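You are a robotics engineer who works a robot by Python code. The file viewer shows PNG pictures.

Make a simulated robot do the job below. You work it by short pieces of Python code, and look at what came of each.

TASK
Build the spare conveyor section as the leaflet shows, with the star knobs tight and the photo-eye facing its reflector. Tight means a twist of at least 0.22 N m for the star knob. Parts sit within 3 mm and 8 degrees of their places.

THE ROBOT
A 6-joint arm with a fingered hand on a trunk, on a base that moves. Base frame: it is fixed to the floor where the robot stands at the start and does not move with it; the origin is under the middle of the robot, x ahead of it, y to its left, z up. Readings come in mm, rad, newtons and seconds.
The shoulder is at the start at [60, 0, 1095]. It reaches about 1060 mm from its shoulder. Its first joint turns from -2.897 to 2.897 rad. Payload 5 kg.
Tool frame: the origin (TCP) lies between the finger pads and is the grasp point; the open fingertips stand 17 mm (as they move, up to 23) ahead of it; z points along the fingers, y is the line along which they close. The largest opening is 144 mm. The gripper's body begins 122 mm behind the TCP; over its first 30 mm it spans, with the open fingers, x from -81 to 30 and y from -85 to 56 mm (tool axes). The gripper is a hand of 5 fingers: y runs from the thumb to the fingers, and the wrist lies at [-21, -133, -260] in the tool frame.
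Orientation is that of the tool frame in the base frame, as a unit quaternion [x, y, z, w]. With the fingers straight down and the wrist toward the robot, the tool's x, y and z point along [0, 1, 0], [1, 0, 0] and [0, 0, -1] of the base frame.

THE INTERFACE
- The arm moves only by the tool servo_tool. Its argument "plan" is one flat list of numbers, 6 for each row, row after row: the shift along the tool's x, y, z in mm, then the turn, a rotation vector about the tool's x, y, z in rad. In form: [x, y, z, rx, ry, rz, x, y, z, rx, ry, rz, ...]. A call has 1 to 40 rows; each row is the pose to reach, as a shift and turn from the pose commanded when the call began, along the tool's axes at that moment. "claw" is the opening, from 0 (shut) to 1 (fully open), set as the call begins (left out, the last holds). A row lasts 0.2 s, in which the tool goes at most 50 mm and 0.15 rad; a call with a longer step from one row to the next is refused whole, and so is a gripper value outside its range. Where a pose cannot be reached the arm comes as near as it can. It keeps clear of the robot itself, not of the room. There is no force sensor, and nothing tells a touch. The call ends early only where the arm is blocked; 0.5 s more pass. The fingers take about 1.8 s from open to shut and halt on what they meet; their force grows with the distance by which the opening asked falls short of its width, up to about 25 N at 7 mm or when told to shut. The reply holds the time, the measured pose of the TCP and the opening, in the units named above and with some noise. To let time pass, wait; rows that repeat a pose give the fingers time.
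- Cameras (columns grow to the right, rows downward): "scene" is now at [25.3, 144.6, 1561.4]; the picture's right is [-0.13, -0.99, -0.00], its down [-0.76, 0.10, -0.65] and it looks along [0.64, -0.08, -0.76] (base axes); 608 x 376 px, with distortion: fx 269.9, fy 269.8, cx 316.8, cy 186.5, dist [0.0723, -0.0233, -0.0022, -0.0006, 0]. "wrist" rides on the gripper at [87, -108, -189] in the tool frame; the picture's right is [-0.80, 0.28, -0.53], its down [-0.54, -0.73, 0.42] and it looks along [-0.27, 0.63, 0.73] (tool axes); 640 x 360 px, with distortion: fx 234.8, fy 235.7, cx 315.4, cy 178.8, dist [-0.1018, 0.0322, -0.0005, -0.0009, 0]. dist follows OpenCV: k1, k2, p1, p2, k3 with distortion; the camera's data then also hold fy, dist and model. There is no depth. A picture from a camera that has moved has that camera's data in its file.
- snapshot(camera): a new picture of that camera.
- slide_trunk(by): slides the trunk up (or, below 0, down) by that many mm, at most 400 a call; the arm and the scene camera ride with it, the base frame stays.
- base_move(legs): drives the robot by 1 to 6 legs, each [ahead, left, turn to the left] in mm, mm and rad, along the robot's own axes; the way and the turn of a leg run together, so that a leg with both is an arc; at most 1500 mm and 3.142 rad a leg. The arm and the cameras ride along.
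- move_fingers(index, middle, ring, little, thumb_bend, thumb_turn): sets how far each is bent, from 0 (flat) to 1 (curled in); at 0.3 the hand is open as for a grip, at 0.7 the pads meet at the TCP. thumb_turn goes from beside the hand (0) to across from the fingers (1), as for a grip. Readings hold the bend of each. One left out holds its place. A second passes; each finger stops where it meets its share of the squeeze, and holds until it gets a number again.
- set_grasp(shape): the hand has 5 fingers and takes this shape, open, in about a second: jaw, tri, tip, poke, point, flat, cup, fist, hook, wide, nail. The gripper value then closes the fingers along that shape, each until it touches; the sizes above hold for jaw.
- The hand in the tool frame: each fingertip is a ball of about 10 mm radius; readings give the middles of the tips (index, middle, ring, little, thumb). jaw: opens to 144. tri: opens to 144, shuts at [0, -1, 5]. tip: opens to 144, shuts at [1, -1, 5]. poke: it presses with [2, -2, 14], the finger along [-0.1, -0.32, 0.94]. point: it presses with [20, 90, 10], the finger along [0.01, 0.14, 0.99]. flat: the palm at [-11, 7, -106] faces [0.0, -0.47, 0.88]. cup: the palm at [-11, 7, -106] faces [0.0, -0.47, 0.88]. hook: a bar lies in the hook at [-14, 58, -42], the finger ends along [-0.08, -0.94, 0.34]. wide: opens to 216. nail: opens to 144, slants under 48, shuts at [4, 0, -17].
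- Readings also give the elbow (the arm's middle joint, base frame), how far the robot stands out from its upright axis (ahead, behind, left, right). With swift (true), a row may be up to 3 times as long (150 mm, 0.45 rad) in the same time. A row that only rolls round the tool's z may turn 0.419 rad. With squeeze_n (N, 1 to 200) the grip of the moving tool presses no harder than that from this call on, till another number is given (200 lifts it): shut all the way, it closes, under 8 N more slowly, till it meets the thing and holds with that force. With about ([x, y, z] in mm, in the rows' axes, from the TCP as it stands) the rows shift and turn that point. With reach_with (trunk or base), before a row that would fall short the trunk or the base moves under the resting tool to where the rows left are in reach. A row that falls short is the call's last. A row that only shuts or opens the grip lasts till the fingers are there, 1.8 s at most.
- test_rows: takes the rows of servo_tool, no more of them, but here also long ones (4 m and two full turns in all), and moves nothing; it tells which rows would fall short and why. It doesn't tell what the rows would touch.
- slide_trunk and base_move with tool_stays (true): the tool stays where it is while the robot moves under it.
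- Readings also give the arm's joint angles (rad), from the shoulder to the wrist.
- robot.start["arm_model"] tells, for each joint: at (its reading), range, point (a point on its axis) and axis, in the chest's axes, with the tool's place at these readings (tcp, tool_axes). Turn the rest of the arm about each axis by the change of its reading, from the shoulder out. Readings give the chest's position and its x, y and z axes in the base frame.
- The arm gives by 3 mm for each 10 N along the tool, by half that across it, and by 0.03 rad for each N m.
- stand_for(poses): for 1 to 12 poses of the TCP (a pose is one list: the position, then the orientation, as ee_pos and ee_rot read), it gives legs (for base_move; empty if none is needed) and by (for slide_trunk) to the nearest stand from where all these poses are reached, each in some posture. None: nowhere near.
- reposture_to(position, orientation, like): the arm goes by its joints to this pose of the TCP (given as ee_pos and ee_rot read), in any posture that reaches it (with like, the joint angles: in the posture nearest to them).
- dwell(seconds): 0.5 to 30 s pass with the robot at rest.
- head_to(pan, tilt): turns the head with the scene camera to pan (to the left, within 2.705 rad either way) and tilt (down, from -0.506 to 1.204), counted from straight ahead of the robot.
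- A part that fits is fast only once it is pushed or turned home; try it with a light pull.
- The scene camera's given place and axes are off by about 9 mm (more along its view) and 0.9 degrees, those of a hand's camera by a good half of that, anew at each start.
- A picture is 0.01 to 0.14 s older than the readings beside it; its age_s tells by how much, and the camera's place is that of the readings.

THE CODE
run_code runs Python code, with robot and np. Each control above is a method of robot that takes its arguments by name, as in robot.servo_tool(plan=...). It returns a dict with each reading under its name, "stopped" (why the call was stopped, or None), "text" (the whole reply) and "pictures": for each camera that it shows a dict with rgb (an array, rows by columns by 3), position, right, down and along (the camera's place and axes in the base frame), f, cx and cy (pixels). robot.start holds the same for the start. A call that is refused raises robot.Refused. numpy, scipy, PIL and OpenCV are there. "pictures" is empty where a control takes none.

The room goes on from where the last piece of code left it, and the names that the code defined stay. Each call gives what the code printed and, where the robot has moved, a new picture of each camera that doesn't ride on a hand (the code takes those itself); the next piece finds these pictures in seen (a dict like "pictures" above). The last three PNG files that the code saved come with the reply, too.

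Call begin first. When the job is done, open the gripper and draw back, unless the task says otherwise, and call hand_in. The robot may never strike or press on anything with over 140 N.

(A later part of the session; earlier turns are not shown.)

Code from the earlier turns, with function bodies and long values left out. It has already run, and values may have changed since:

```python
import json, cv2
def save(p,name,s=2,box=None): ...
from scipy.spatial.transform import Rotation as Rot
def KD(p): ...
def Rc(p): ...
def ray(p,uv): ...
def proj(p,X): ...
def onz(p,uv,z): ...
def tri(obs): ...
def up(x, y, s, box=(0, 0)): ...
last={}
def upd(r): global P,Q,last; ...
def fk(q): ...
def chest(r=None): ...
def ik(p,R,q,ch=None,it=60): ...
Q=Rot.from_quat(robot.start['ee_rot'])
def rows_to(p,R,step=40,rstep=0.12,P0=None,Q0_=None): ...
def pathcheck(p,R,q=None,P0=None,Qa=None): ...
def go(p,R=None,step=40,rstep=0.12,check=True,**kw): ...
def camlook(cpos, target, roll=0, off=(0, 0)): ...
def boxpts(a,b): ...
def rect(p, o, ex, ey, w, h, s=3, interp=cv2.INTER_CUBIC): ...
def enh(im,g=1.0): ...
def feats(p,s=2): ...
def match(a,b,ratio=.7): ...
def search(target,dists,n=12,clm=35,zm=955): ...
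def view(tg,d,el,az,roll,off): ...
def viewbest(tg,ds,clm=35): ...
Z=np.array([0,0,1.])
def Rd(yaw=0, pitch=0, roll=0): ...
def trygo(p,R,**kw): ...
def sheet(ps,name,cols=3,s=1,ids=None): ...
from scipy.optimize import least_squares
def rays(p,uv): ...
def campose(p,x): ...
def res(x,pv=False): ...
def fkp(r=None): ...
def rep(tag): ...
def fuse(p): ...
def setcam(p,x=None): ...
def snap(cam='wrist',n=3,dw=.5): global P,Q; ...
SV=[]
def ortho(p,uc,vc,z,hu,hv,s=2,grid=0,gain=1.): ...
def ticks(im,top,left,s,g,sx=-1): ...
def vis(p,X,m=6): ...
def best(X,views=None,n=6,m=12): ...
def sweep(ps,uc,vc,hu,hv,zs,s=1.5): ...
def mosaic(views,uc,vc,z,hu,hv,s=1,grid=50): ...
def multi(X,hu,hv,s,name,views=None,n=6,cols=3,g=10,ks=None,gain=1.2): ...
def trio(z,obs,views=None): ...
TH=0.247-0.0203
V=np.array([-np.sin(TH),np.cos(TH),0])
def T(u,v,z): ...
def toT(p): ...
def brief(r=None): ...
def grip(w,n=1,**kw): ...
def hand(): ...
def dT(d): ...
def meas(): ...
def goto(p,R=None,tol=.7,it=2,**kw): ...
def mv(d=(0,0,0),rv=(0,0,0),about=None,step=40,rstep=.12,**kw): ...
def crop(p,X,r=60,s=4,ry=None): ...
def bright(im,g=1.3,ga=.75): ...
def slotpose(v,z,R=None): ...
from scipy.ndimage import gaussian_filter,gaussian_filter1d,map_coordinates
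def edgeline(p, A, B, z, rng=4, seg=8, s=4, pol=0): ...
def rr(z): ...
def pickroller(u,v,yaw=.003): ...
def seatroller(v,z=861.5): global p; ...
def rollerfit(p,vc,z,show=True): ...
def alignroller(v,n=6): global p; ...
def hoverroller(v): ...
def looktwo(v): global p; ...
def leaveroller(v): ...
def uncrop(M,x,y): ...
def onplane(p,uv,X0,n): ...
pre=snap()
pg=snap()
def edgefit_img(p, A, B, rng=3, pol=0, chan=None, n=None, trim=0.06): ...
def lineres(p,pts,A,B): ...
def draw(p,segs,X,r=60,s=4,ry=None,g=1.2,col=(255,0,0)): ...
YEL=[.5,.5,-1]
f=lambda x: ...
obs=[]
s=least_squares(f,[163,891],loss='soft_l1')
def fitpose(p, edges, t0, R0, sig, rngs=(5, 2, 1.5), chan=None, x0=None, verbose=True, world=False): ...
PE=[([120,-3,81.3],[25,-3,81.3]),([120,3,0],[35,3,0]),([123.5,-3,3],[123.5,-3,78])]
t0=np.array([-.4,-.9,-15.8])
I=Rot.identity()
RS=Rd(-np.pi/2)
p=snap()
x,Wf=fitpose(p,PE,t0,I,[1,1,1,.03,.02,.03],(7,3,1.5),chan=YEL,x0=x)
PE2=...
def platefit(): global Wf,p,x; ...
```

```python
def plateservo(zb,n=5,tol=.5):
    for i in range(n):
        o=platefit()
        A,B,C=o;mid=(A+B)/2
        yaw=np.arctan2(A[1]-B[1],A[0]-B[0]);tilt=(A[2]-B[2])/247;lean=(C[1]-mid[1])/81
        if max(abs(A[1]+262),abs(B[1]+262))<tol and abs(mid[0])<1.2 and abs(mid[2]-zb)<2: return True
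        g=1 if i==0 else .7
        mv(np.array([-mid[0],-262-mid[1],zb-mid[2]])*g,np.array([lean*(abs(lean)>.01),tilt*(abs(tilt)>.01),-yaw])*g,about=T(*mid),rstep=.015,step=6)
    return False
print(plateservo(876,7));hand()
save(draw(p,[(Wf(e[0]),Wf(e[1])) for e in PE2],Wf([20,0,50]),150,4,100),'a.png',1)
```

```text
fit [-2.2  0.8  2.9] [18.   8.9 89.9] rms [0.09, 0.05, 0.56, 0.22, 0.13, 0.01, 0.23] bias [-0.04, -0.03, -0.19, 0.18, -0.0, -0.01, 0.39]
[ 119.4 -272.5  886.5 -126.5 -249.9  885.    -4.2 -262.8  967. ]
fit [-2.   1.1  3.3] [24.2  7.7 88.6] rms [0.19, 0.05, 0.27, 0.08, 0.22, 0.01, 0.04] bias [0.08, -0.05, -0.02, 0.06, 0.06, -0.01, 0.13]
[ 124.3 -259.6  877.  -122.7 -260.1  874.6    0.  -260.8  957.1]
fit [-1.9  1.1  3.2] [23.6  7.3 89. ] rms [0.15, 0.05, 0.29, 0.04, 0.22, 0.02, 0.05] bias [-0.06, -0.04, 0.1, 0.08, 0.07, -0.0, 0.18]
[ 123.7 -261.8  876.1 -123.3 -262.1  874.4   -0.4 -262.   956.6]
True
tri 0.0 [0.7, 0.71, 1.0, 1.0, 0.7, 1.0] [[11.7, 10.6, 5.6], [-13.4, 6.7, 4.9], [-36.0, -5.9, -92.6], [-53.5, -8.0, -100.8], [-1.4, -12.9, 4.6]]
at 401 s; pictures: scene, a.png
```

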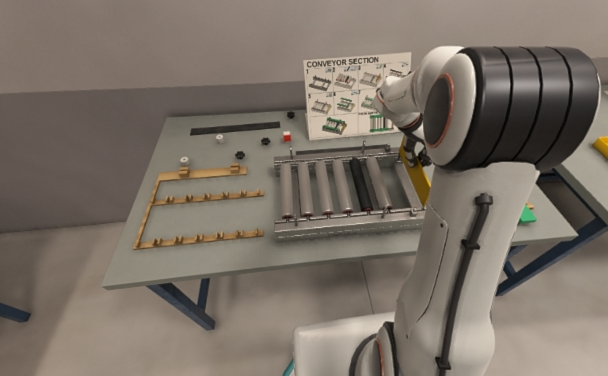

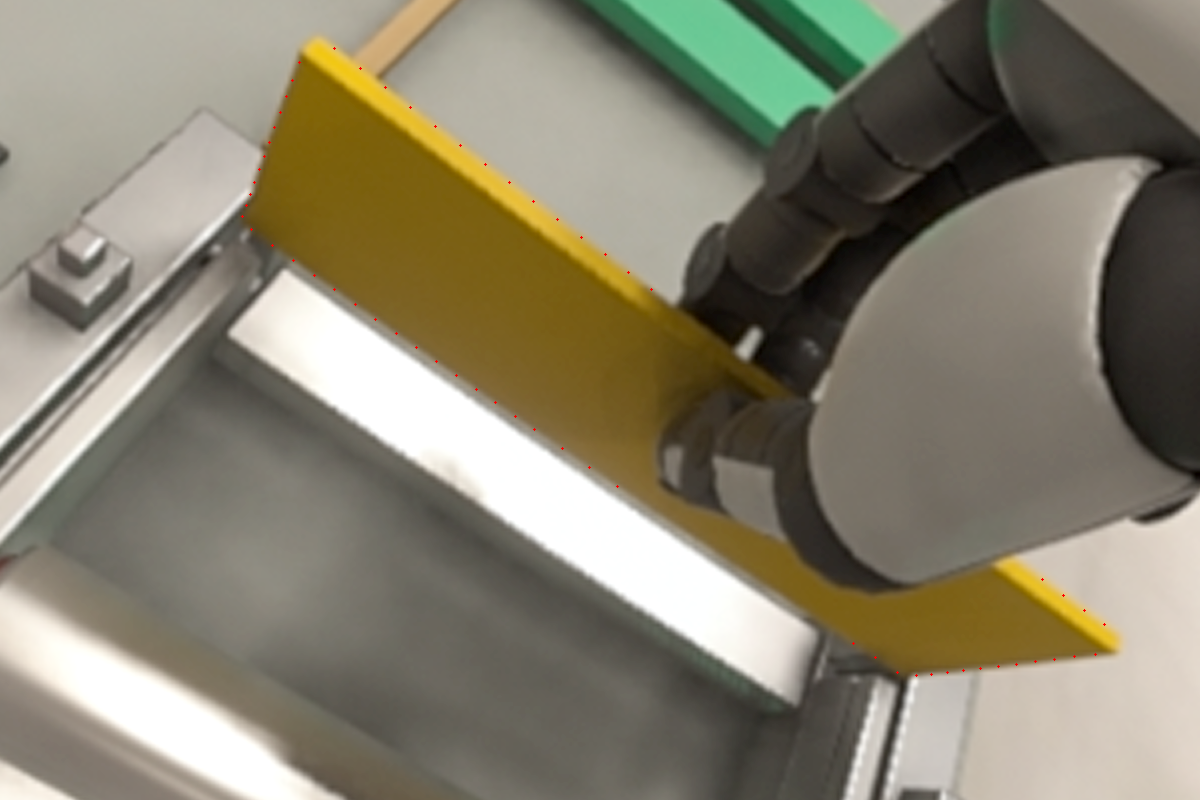

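```python
for k in range(4):
    x0=x.copy()
    mv((0,0,-3.5),step=2);o=platefit()
    if abs(x[4]-x0[4])>.012 or abs(x[2]-x0[2])>1.5: print('shift');break
save(draw(p,[],Wf([20,0,50]),150,4,100),'a.png',1)
```

```text
fit [-1.5  1.6  3.9] [29.   8.7 70.8] rms [0.27, 0.06, 0.23, 0.12, 0.29, 0.02, 0.02] bias [0.03, -0.04, 0.01, 0.07, 0.12, 0.01, 0.32]
[ 125.1 -259.6  873.  -121.8 -264.4  871.1    1.  -262.6  953.3]
fit [-1.4  1.5  3.7] [25.3  5.5 74.3] rms [0.21, 0.06, 0.18, 0.12, 0.21, 0.02, 0.04] bias [-0.0, -0.02, 0.01, -0.05, 0.07, 0.03, 0.08]
[ 124.9 -259.7  869.6 -122.  -263.4  868.7    1.2 -261.8  950.4]
fit [-0.9  2.   4.1] [34.6 24.2 79.4] rms [0.22, 0.05, 0.24, 0.09, 0.25, 0.01, 0.06] bias [0.04, -0.03, 0.05, -0.08, 0.03, -0.0, 0.0]
[ 127.4 -260.   868.5 -119.5 -262.5  862.8    2.1 -262.4  946.9]
shift
at 405 s; pictures: scene, a.png
```

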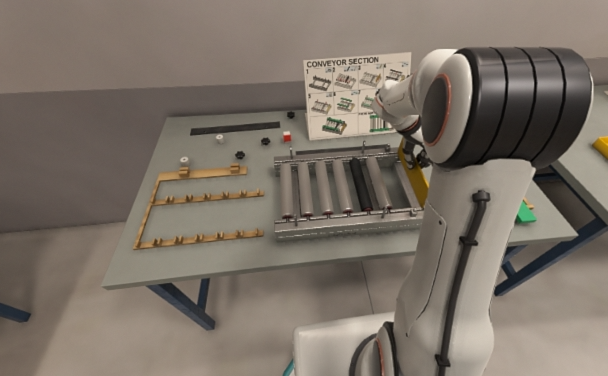

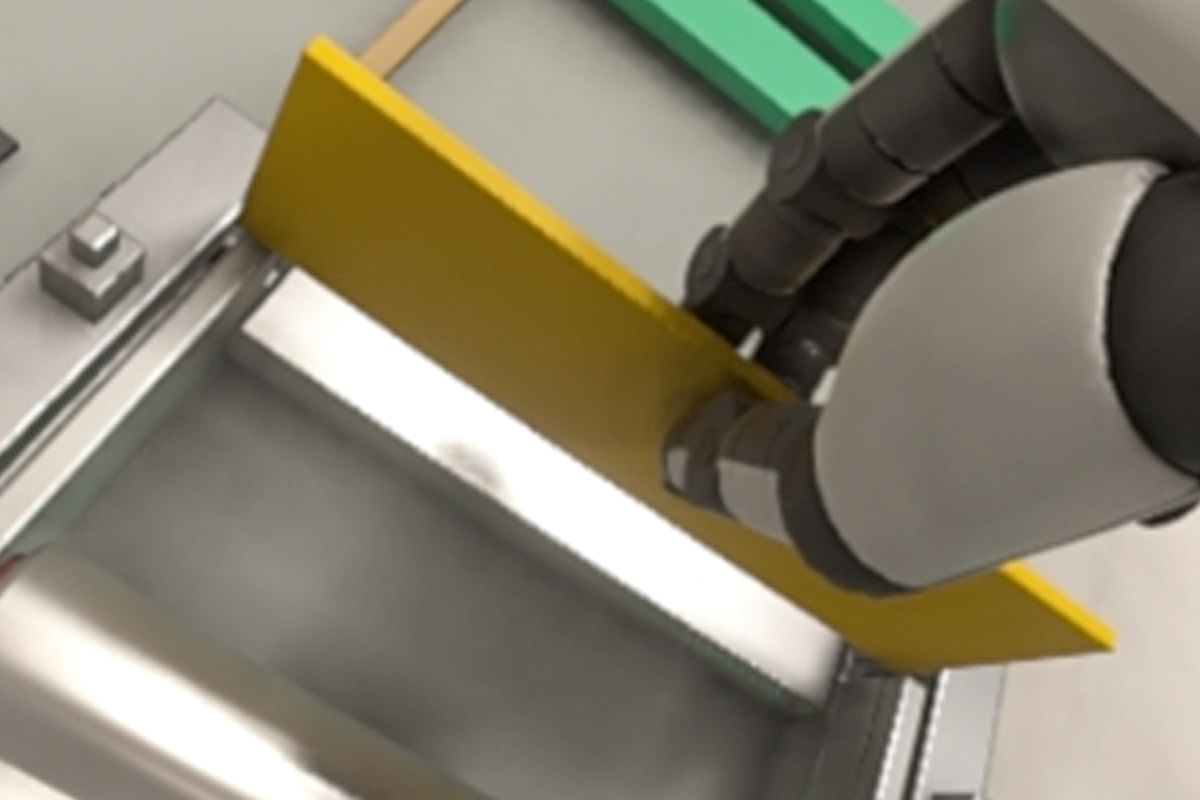

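```python
mv((-2,0,1),(0,0,-.011),about=T(-120,-262.5,868),rstep=.004,step=1.5);o=platefit();hand()
mv((0,0,-3),step=1.5);o=platefit()
```

```text
fit [-1.2  1.4  3.2] [39.8 18.3 77.8] rms [0.14, 0.06, 0.29, 0.1, 0.22, 0.01, 0.03] bias [0.05, -0.02, 0.04, -0.07, 0.03, 0.02, 0.01]
[ 125.2 -262.8  868.2 -121.8 -263.4  864.     0.4 -263.9  947.4]
tri 0.0 [0.7, 0.71, 1.0, 1.0, 0.7, 1.0] [[13.4, 9.1, 4.7], [-11.0, 7.5, 5.2], [-36.0, -5.9, -92.6], [-53.5, -8.0, -100.8], [0.0, -13.0, 4.7]]
fit [-0.7  1.7  3.5] [36.  12.5 82.8] rms [0.19, 0.06, 0.26, 0.16, 0.2, 0.03, 0.05] bias [0.04, 0.02, 0.01, -0.16, 0.01, 0.06, -0.01]
[ 124.7 -262.9  865.  -122.3 -262.4  862.6    0.4 -263.2  945.1]
at 407 s; pictures: scene
```

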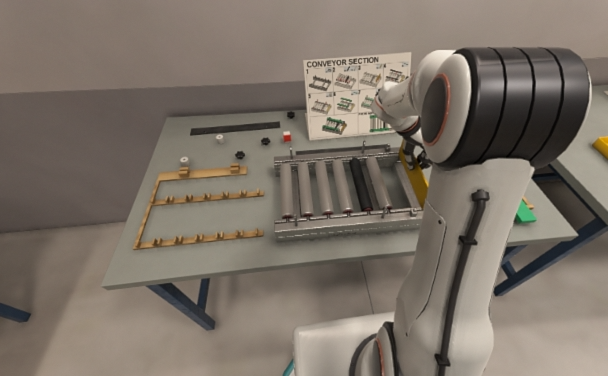

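```python
PE2=PE[1:2]+[([110,-3,81.3],[25,-3,81.3]),([123.5,-3,3],[123.5,-3,42]),([-123.5,-3,5],[-123.5,-3,42]),([-120,3,0],[-95,3,0]),([15,-3,81.3],[-5,-3,81.3])]
for k in range(6):
    x0=x.copy();A,B,C=o;mid=(A+B)/2
    mv((-mid[0]*.5,(-262-C[1])*.4,-min(6,mid[2]-834.5)),step=2);o=platefit()
    if abs(x[4]-x0[4])>.02 or abs(x[2]-x0[2])>1.5 or o[:2,2].mean()<836: print('stop');break
brief()
save(draw(p,[],Wf([20,0,50]),150,4,100),'a.png',1)
```

```text
fit [-0.9  1.2  3. ] [25.1 15.9 79.2] rms [0.06, 0.19, 0.22, 0.08, 0.03, 0.05] bias [0.0, 0.05, -0.02, 0.03, 0.02, 0.03]
[ 124.1 -262.8  859.1 -122.9 -263.2  855.5   -0.6 -262.6  938.6]
fit [-0.5  1.5  3.3] [26.5 12.9 85.4] rms [0.06, 0.23, 0.28, 0.08, 0.04, 0.05] bias [0.01, 0.05, -0.05, 0.03, -0.0, 0.01]
[ 123.6 -263.3  853.7 -123.4 -262.3  850.4   -1.  -262.5  933.3]
fit [-0.3  1.7  3.5] [26.  10.8 87.9] rms [0.05, 0.23, 0.18, 0.07, 0.02, 0.06] bias [-0.0, 0.09, -0.05, 0.01, 0.01, -0.03]
[ 124.2 -263.8  846.3 -122.7 -262.1  843.9   -0.  -262.6  926.4]
fit [-0.7  0.9  2.8] [ 2.9 16.9 83.9] rms [0.06, 0.33, 0.28, 0.12, 0.01, 0.47] bias [0.01, -0.08, -0.02, -0.0, 0.02, -0.08]
[ 123.3 -263.7  842.3 -123.7 -262.9  837.9   -1.7 -261.   921.4]
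fit [-0.8  0.8  2.4] [20.5  8.1 79.3] rms [0.06, 0.07, 0.22, 0.2, 0.03, 0.06] bias [-0.0, -0.03, -0.02, 0.01, 0.01, 0.03]
[ 121.8 -262.1  836.8 -125.2 -262.6  835.3   -2.2 -261.5  917.3]
fit [-1.   1.   2.4] [27.4  3.5 81.6] rms [0.06, 0.08, 0.27, 0.12, 0.04, 0.07] bias [-0.02, 0.0, -0.03, 0.01, -0.01, 0.03]
[ 121.7 -262.8  837.  -125.3 -262.6  836.6   -1.9 -262.4  918.1]
t 416.3 T [  -0.5 -262.6  904.7] w 0.0 q [0.2, 0.41, 0.0, 1.88, -1.18, 1.04, 1.65]
at 416 s; pictures: scene, a.png
```

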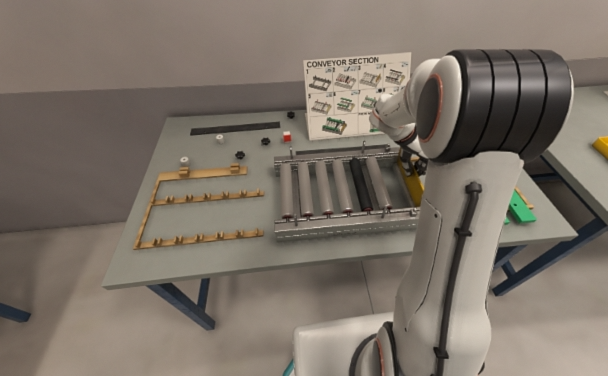

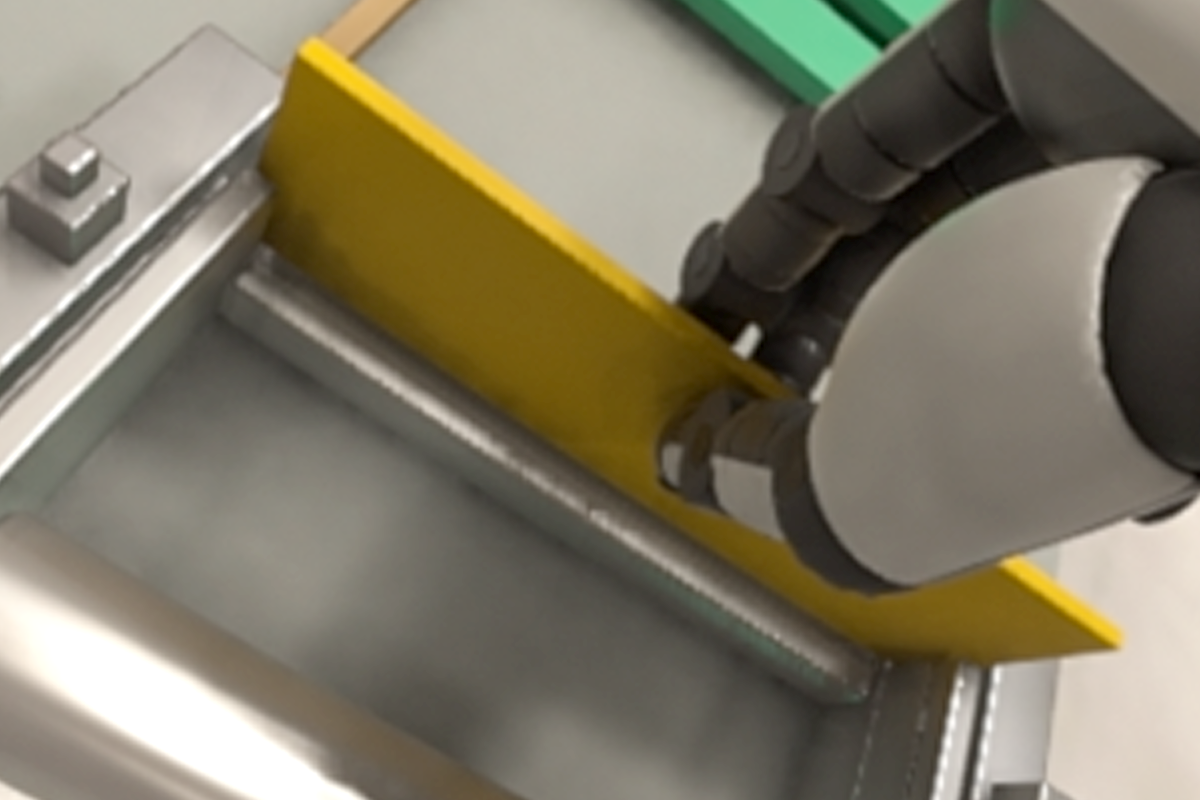

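```python
mv((0,0,2));mv((1.6,0,0));o=platefit()
mv((-(o[0,0]+o[1,0])/2*.7,0,-2.5),step=1.5);o=platefit()
grip(30);mv((0,0,60),step=15)
p1=snap()
go(T(-150,-280,990),Rd(-1.3,-.3));p2=snap()
print(toT(p1['position']),toT(p2['position']))
sheet([ortho(pp,u,-262,918,20,25,7,10,1.1) for pp in (p1,p2) for u in (120,-120)],'a.png',4)
```

```text
fit [-1.2  0.9  2.4] [30.   8.4 78.8] rms [0.07, 0.09, 0.2, 0.15, 0.03, 0.03] bias [-0.02, -0.0, 0.02, 0.01, 0.01, 0.05]
[ 123.6 -261.9  836.8 -123.4 -262.5  835.2   -0.5 -262.2  917.3]
fit [-1.2  1.   2.3] [31.1  7.3 78.8] rms [0.07, 0.09, 0.22, 0.13, 0.04, 0.04] bias [-0.02, 0.0, -0.01, -0.02, -0.01, 0.05]
[ 123.3 -261.8  836.6 -123.7 -262.4  835.    -0.7 -262.2  917.1]
[  76.4 -144.5 1143.6] [ -80.9 -216.1 1197.6]
at 424 s; pictures: scene, a.png
```

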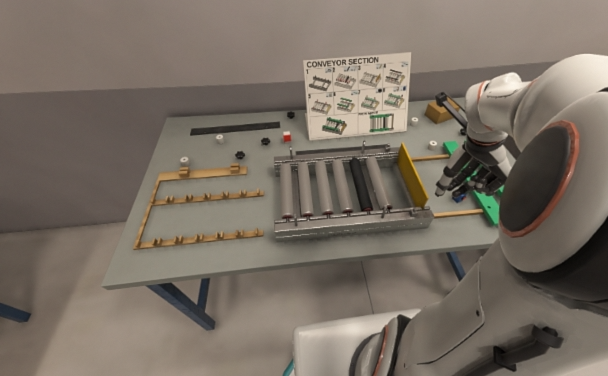

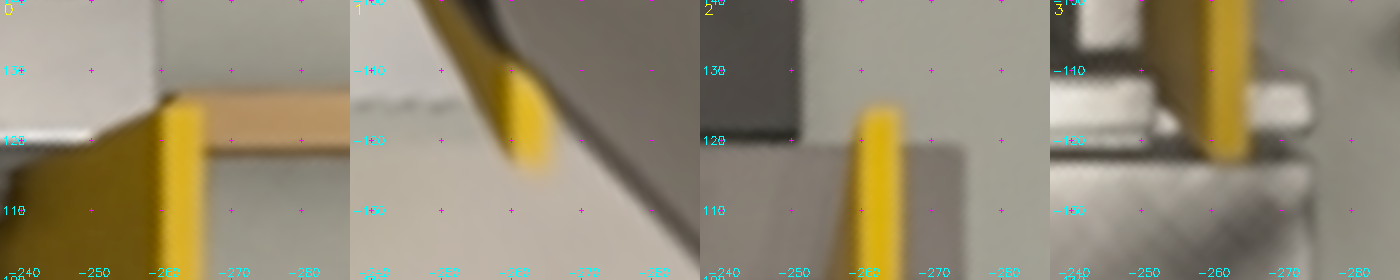

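```python
s=snap('scene',dw=0);cs=s['position'];print(toT(cs))
found=[]
for d in (400,450):
  for el in (.45,.6,.75):
    for az in (0,-.3):
      dv=dT([np.cos(el)*np.cos(az),np.cos(el)*np.sin(az),-np.sin(el)])
      xx=-dv;yy=np.cross(xx,Z);yy/=np.linalg.norm(yy);yy*=np.sign(yy@V)
      R0=Rot.from_matrix(np.array([xx,yy,np.cross(xx,yy)]).T)
      for pi in (0,.4,.8,1.2):
        R=R0*Rot.from_rotvec([-pi,0,0]);pp=cs+dv*d+R.apply([0,0,30])
        q1,e1,j1=pathcheck(T(-100,-100,1150),Rd(0,0))
        q,e,j=pathcheck(pp,R,q1,T(-100,-100,1150),Rd(0,0))
        if e<1e-3 and j<.5: found.append((d,el,az,pi,q.round(1).tolist(),j,pp,R))
print(e1,j1)
for i,f in enumerate(found[:14]): print(i,f[:6],toT(f[6]))
multi((226,-80,800),35,200,4,'a.png',cols=1,g=20,gain=1.5,ks=[27,14,26,12])
```

```text
[-575.7  107.4 1561.4]
0.0 0.09
0 (400, 0.45, 0, 0.4, [0.2, -0.1, 0.0, 1.6, 0.0, 2.6, -2.3], 0.14) [-227.5  119.1 1362.5]
1 (400, 0.45, 0, 0.8, [0.3, -0.2, 0.0, 1.9, 0.4, 2.5, -2.2], 0.14) [-224.6  129.  1368.6]
2 (400, 0.45, 0, 1.2, [0.4, -0.3, 0.0, 2.2, 0.8, 2.4, -2.3], 0.14) [-220.2  135.4 1377.6]
3 (400, 0.45, -0.3, 0.4, [0.6, -0.2, 0.0, 1.7, -0.1, 2.8, -2.4], 0.16) [-239.6   15.7 1362.5]
4 (400, 0.45, -0.3, 0.8, [0.7, -0.3, 0.0, 2.0, 0.3, 2.6, -2.4], 0.16) [-233.9   24.2 1368.6]
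5 (400, 0.45, -0.3, 1.2, [0.8, -0.4, 0.0, 2.3, 0.7, 2.6, -2.4], 0.15) [-227.8   29.1 1377.6]
6 (400, 0.6, 0, 0.4, [0.2, -0.1, 0.0, 1.8, -0.0, 2.6, -2.3], 0.14) [-261.1  119.1 1312.7]
7 (400, 0.6, 0, 0.8, [0.4, -0.2, 0.0, 2.1, 0.4, 2.5, -2.3], 0.14) [-257.3  129.  1318.3]
8 (400, 0.6, 0, 1.2, [0.4, -0.3, 0.0, 2.4, 0.7, 2.4, -2.3], 0.14) [-251.7  135.4 1326.6]
9 (400, 0.6, -0.3, 0.4, [0.6, -0.2, 0.0, 1.9, -0.2, 2.8, -2.4], 0.16) [-271.7   25.6 1312.7]
10 (400, 0.6, -0.3, 0.8, [0.7, -0.3, 0.0, 2.1, 0.2, 2.7, -2.4], 0.15) [-265.2   33.9 1318.3]
11 (400, 0.6, -0.3, 1.2, [0.8, -0.4, 0.0, 2.4, 0.5, 2.6, -2.4], 0.15) [-257.9   38.4 1326.6]
12 (400, 0.75, 0, 0, [0.0, -0.1, 0.0, 1.8, -0.5, 2.8, -2.4], 0.12) [-303.4  107.4 1266.8]
13 (400, 0.75, 0, 0.4, [0.2, -0.2, 0.0, 2.0, -0.0, 2.6, -2.3], 0.13) [-301.8  119.1 1268.5]
at 424 s; pictures: a.png
```

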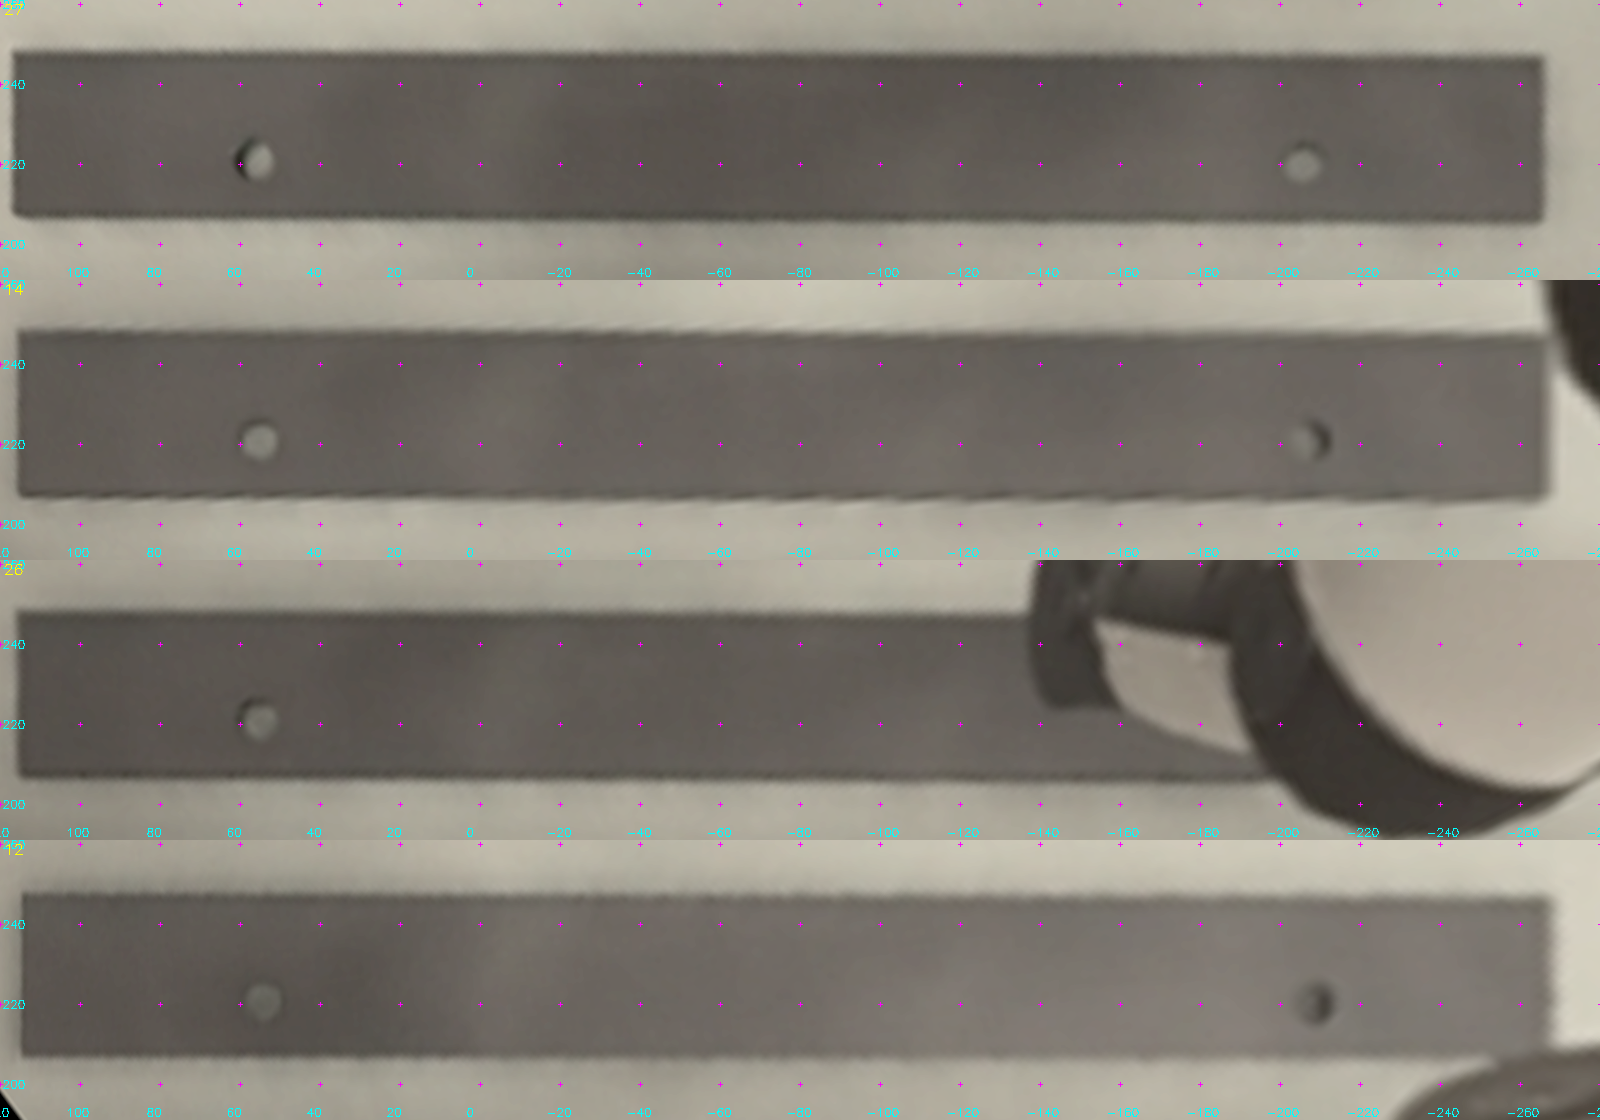

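```python
go(T(-100,-100,1150),Rd(0,0))
f=found[6];go(f[6],f[7]);brief()
upd(robot.head_to(pan=0,tilt=.6))
ims=[]
def side(s,sc=4):
    im=rect(s,P+Q.apply([0,110,-130]),Q.apply([0,-1,0]),Q.apply([0,0,1]),220,160,sc)
    return ticks(bright(im),130,110,sc,20)
upd(robot.set_grasp(shape='nail'))
for wd in (48,38):
    grip(wd);meas();hand();s=snap('scene',dw=0,n=4);ims.append(side(s))
sheet(ims,'a.png',2)
```

```text
t 430.9 T [-259.6  119.8 1309.6] w 30.7 q [0.2, -0.13, 0.0, 1.79, 0.01, 2.6, -2.26] 
nail 45.1 [0.66, 0.93, 0.95, 0.96, 0.48, 1.0] [[2.7, 33.8, -16.0], [-12.8, -5.1, -66.8], [-35.0, -10.0, -78.7], [-52.0, -12.2, -88.6], [1.9, -36.0, -18.0]]
nail 36.0 [0.7, 0.93, 0.95, 0.96, 0.48, 1.0] [[3.2, 28.9, -16.4], [-12.8, -5.1, -66.8], [-35.5, -9.6, -78.7], [-51.5, -11.3, -89.1], [3.1, -30.9, -17.4]]
at 437 s; pictures: scene, a.png
```

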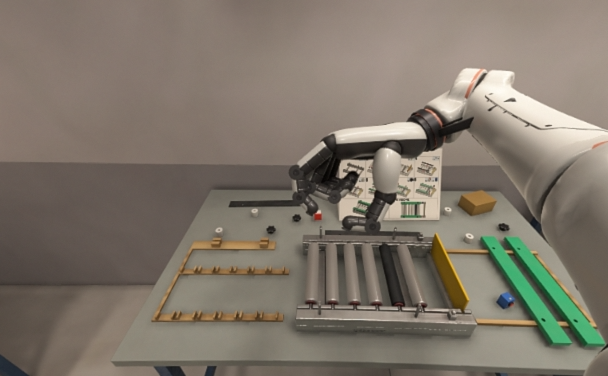

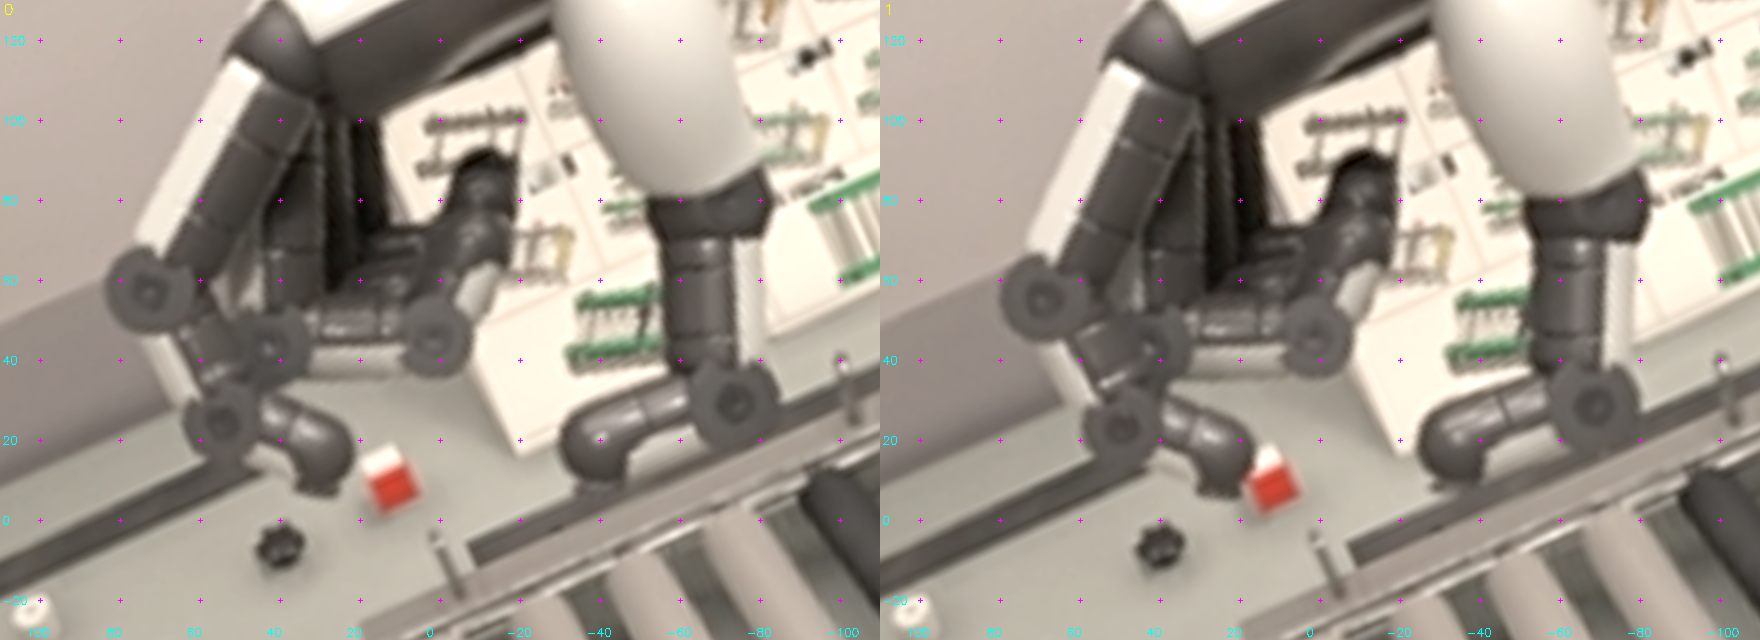

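```python
upd(robot.set_grasp(shape='fist'))
go(T(-100,0,1150),Rd(0.8,0))
upd(robot.head_to(pan=0,tilt=1.2));s=snap('scene')
ok=trygo(T(-200,450,1080),Rd(1.3,-.5));p=snap()
print(toT(p['position']),toT(last['chest position']))
sheet([s,p],'a.png',1,2)
```

```text
[-281.8  466.4 1294.2] [-597.4  -35.6 1094.8]
at 447 s; pictures: scene, a.png
```

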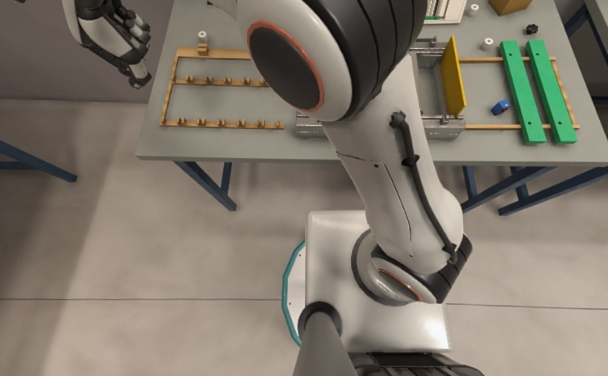

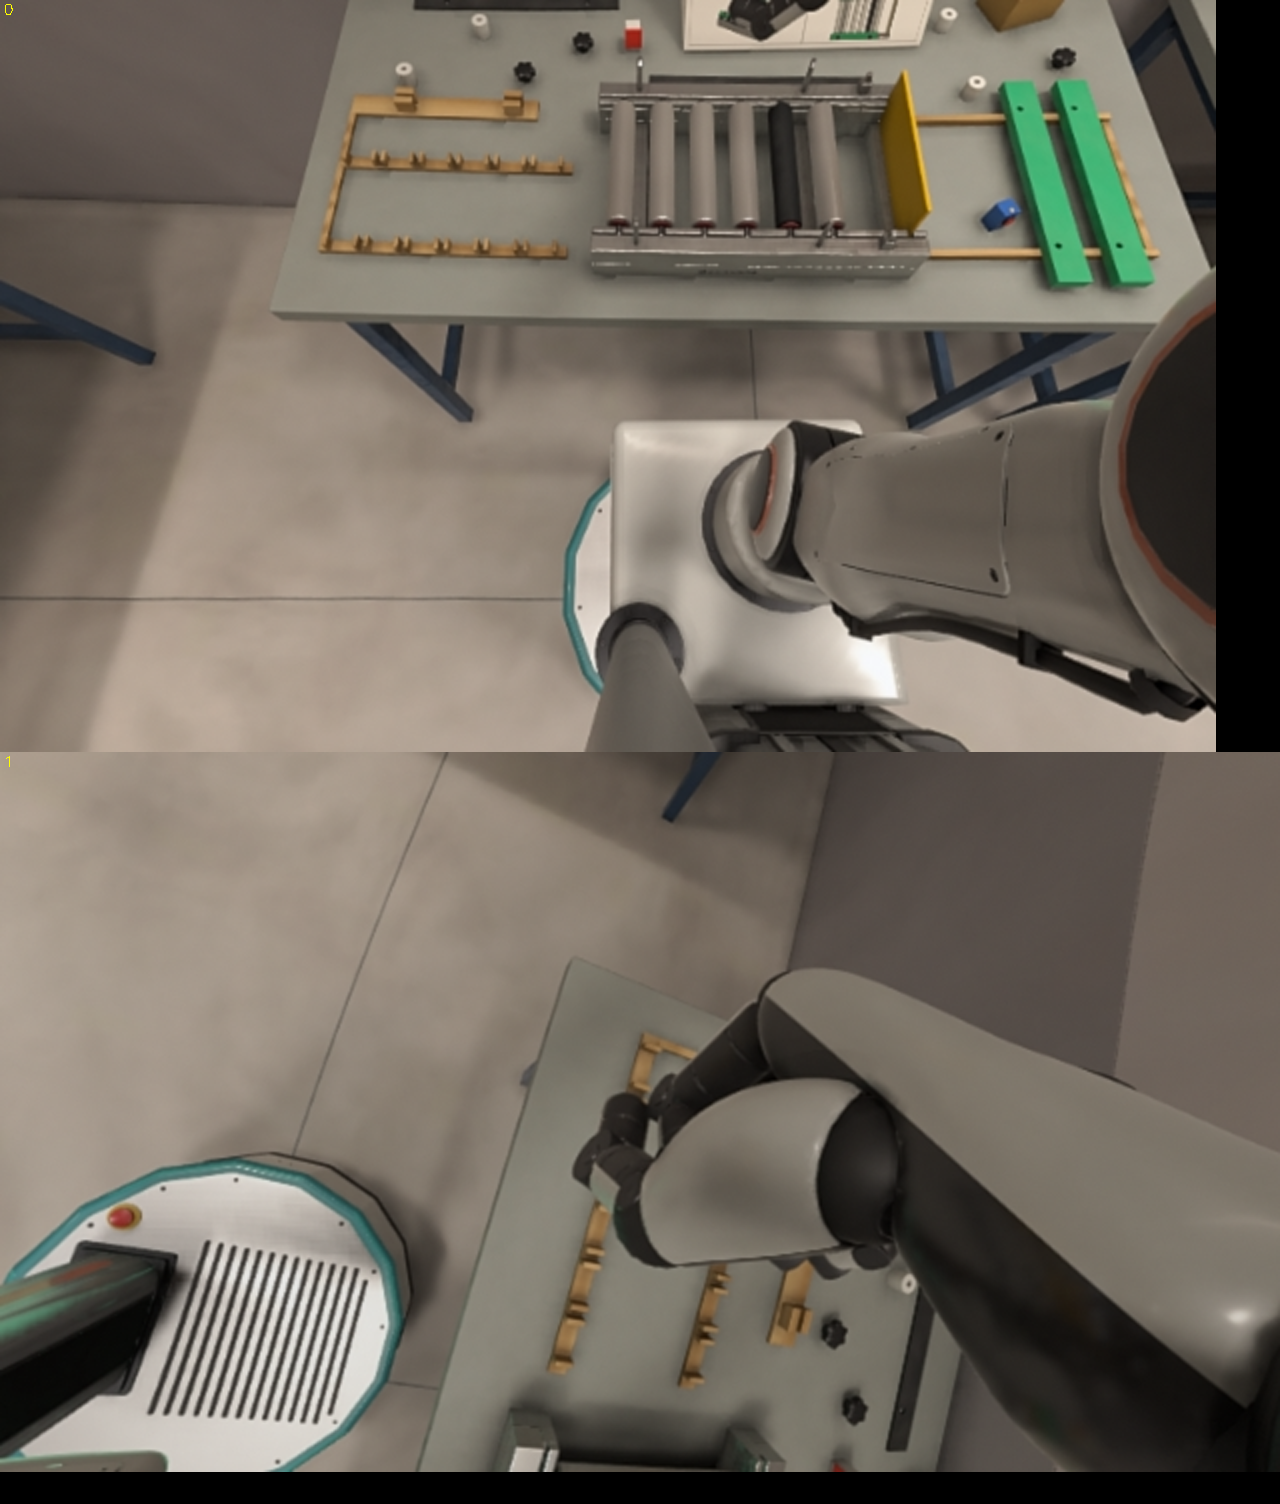

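```python
for n,xy,z in [('platFL',(615,422),924),('platFR',(860,420),924),('platBR',(903,700),924),('footL',(470,420),0),('footR',(910,425),0),('tabNL',(272,312),798),('tabN',(900,323),798),('wall',(100,200),0)]:
    print(n,toT(onz(s,up(*xy,2),z)))
upd(robot.head_to(pan=0,tilt=.85))
multi((425,365,801),35,205,4,'a.png',cols=1,g=20,gain=1.5,ks=[36,37,24,1])
```

```text
platFL [-422.4  146.2  924. ]
platFR [-410.9 -139.8  924. ]
platBR [-690.4 -143.4  924. ]
footL [-160.8  613.6    0. ]
footR [-136.  -669.2    0. ]
tabNL [-229.8  670.4  798. ]
tabN [-218.  -269.6  798. ]
wall [ 558.1 1916.1    0. ]
at 448 s; pictures: scene, a.png
```

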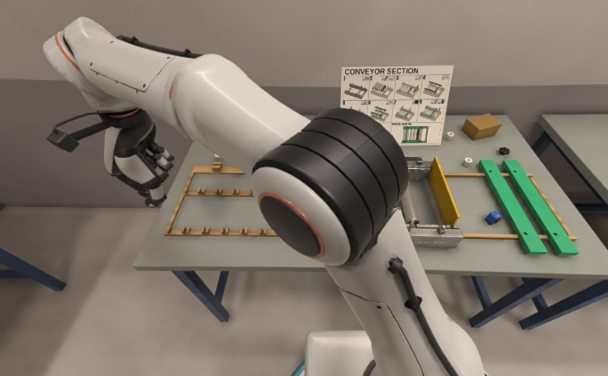

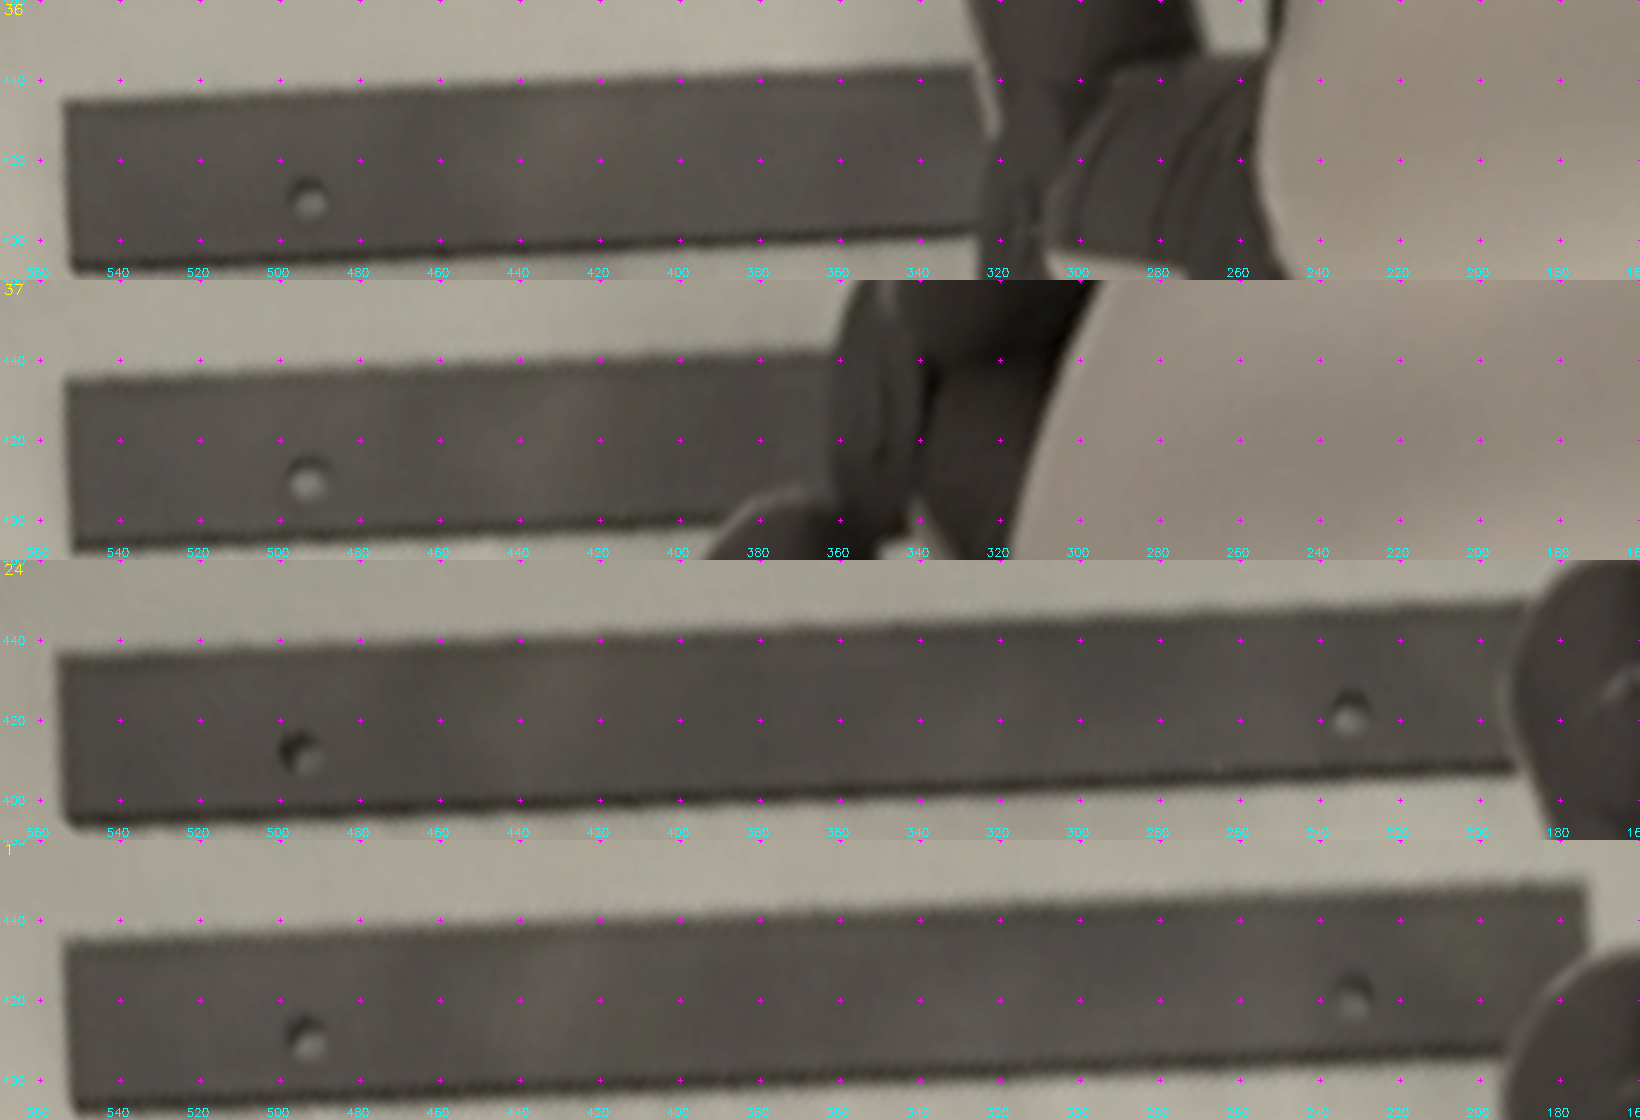

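```python
def basepose():
    cp,cR=chest();t=toT(cp);return t[0],t[1],np.arctan2(cR[1,0],cR[0,0])-TH
def drive(u,v,h=0):
    bu,bv,bh=basepose();legs=[]
    d=np.array([u-bu,v-bv]);c,s_=np.cos(h),np.sin(h)
    if abs(h-bh)>.02: legs.append([0,0,float(h-bh)])
    else: c,s_=np.cos(bh),np.sin(bh)
    if np.linalg.norm(d)>3: legs.append([float(c*d[0]+s_*d[1]),float(-s_*d[0]+c*d[1]),0])
    r=upd(robot.base_move(legs=legs));print('base',np.round(basepose(),3).tolist(),r['stopped'])
go(T(50,50,1060),Rd(.1,0))
drive(-465,220)
n0=len(SV)
for (u,v,z,y,pi,ro) in [(400,230,950,.1,0,0),(400,300,930,-.5,0,0),(380,380,930,-.3,-.1,0)]:
    if trygo(T(u,v,z),Rd(y,pi,ro)): SV.append(snap())
print(n0,len(SV),[toT(p['position']) for p in SV[n0:]])
multi((385,345,801),75,225,3.5,'a.png',cols=1,g=20,gain=1.3,ks=list(range(n0,len(SV))))
```

```text
base [-466.978, 214.238, -0.005] None
38 41 [array([ 287.1,  305.6, 1135.8]), array([ 344.9,  423.2, 1116.6]), array([ 321.3,  487. , 1127.2])]
at 461 s; pictures: scene, a.png
```

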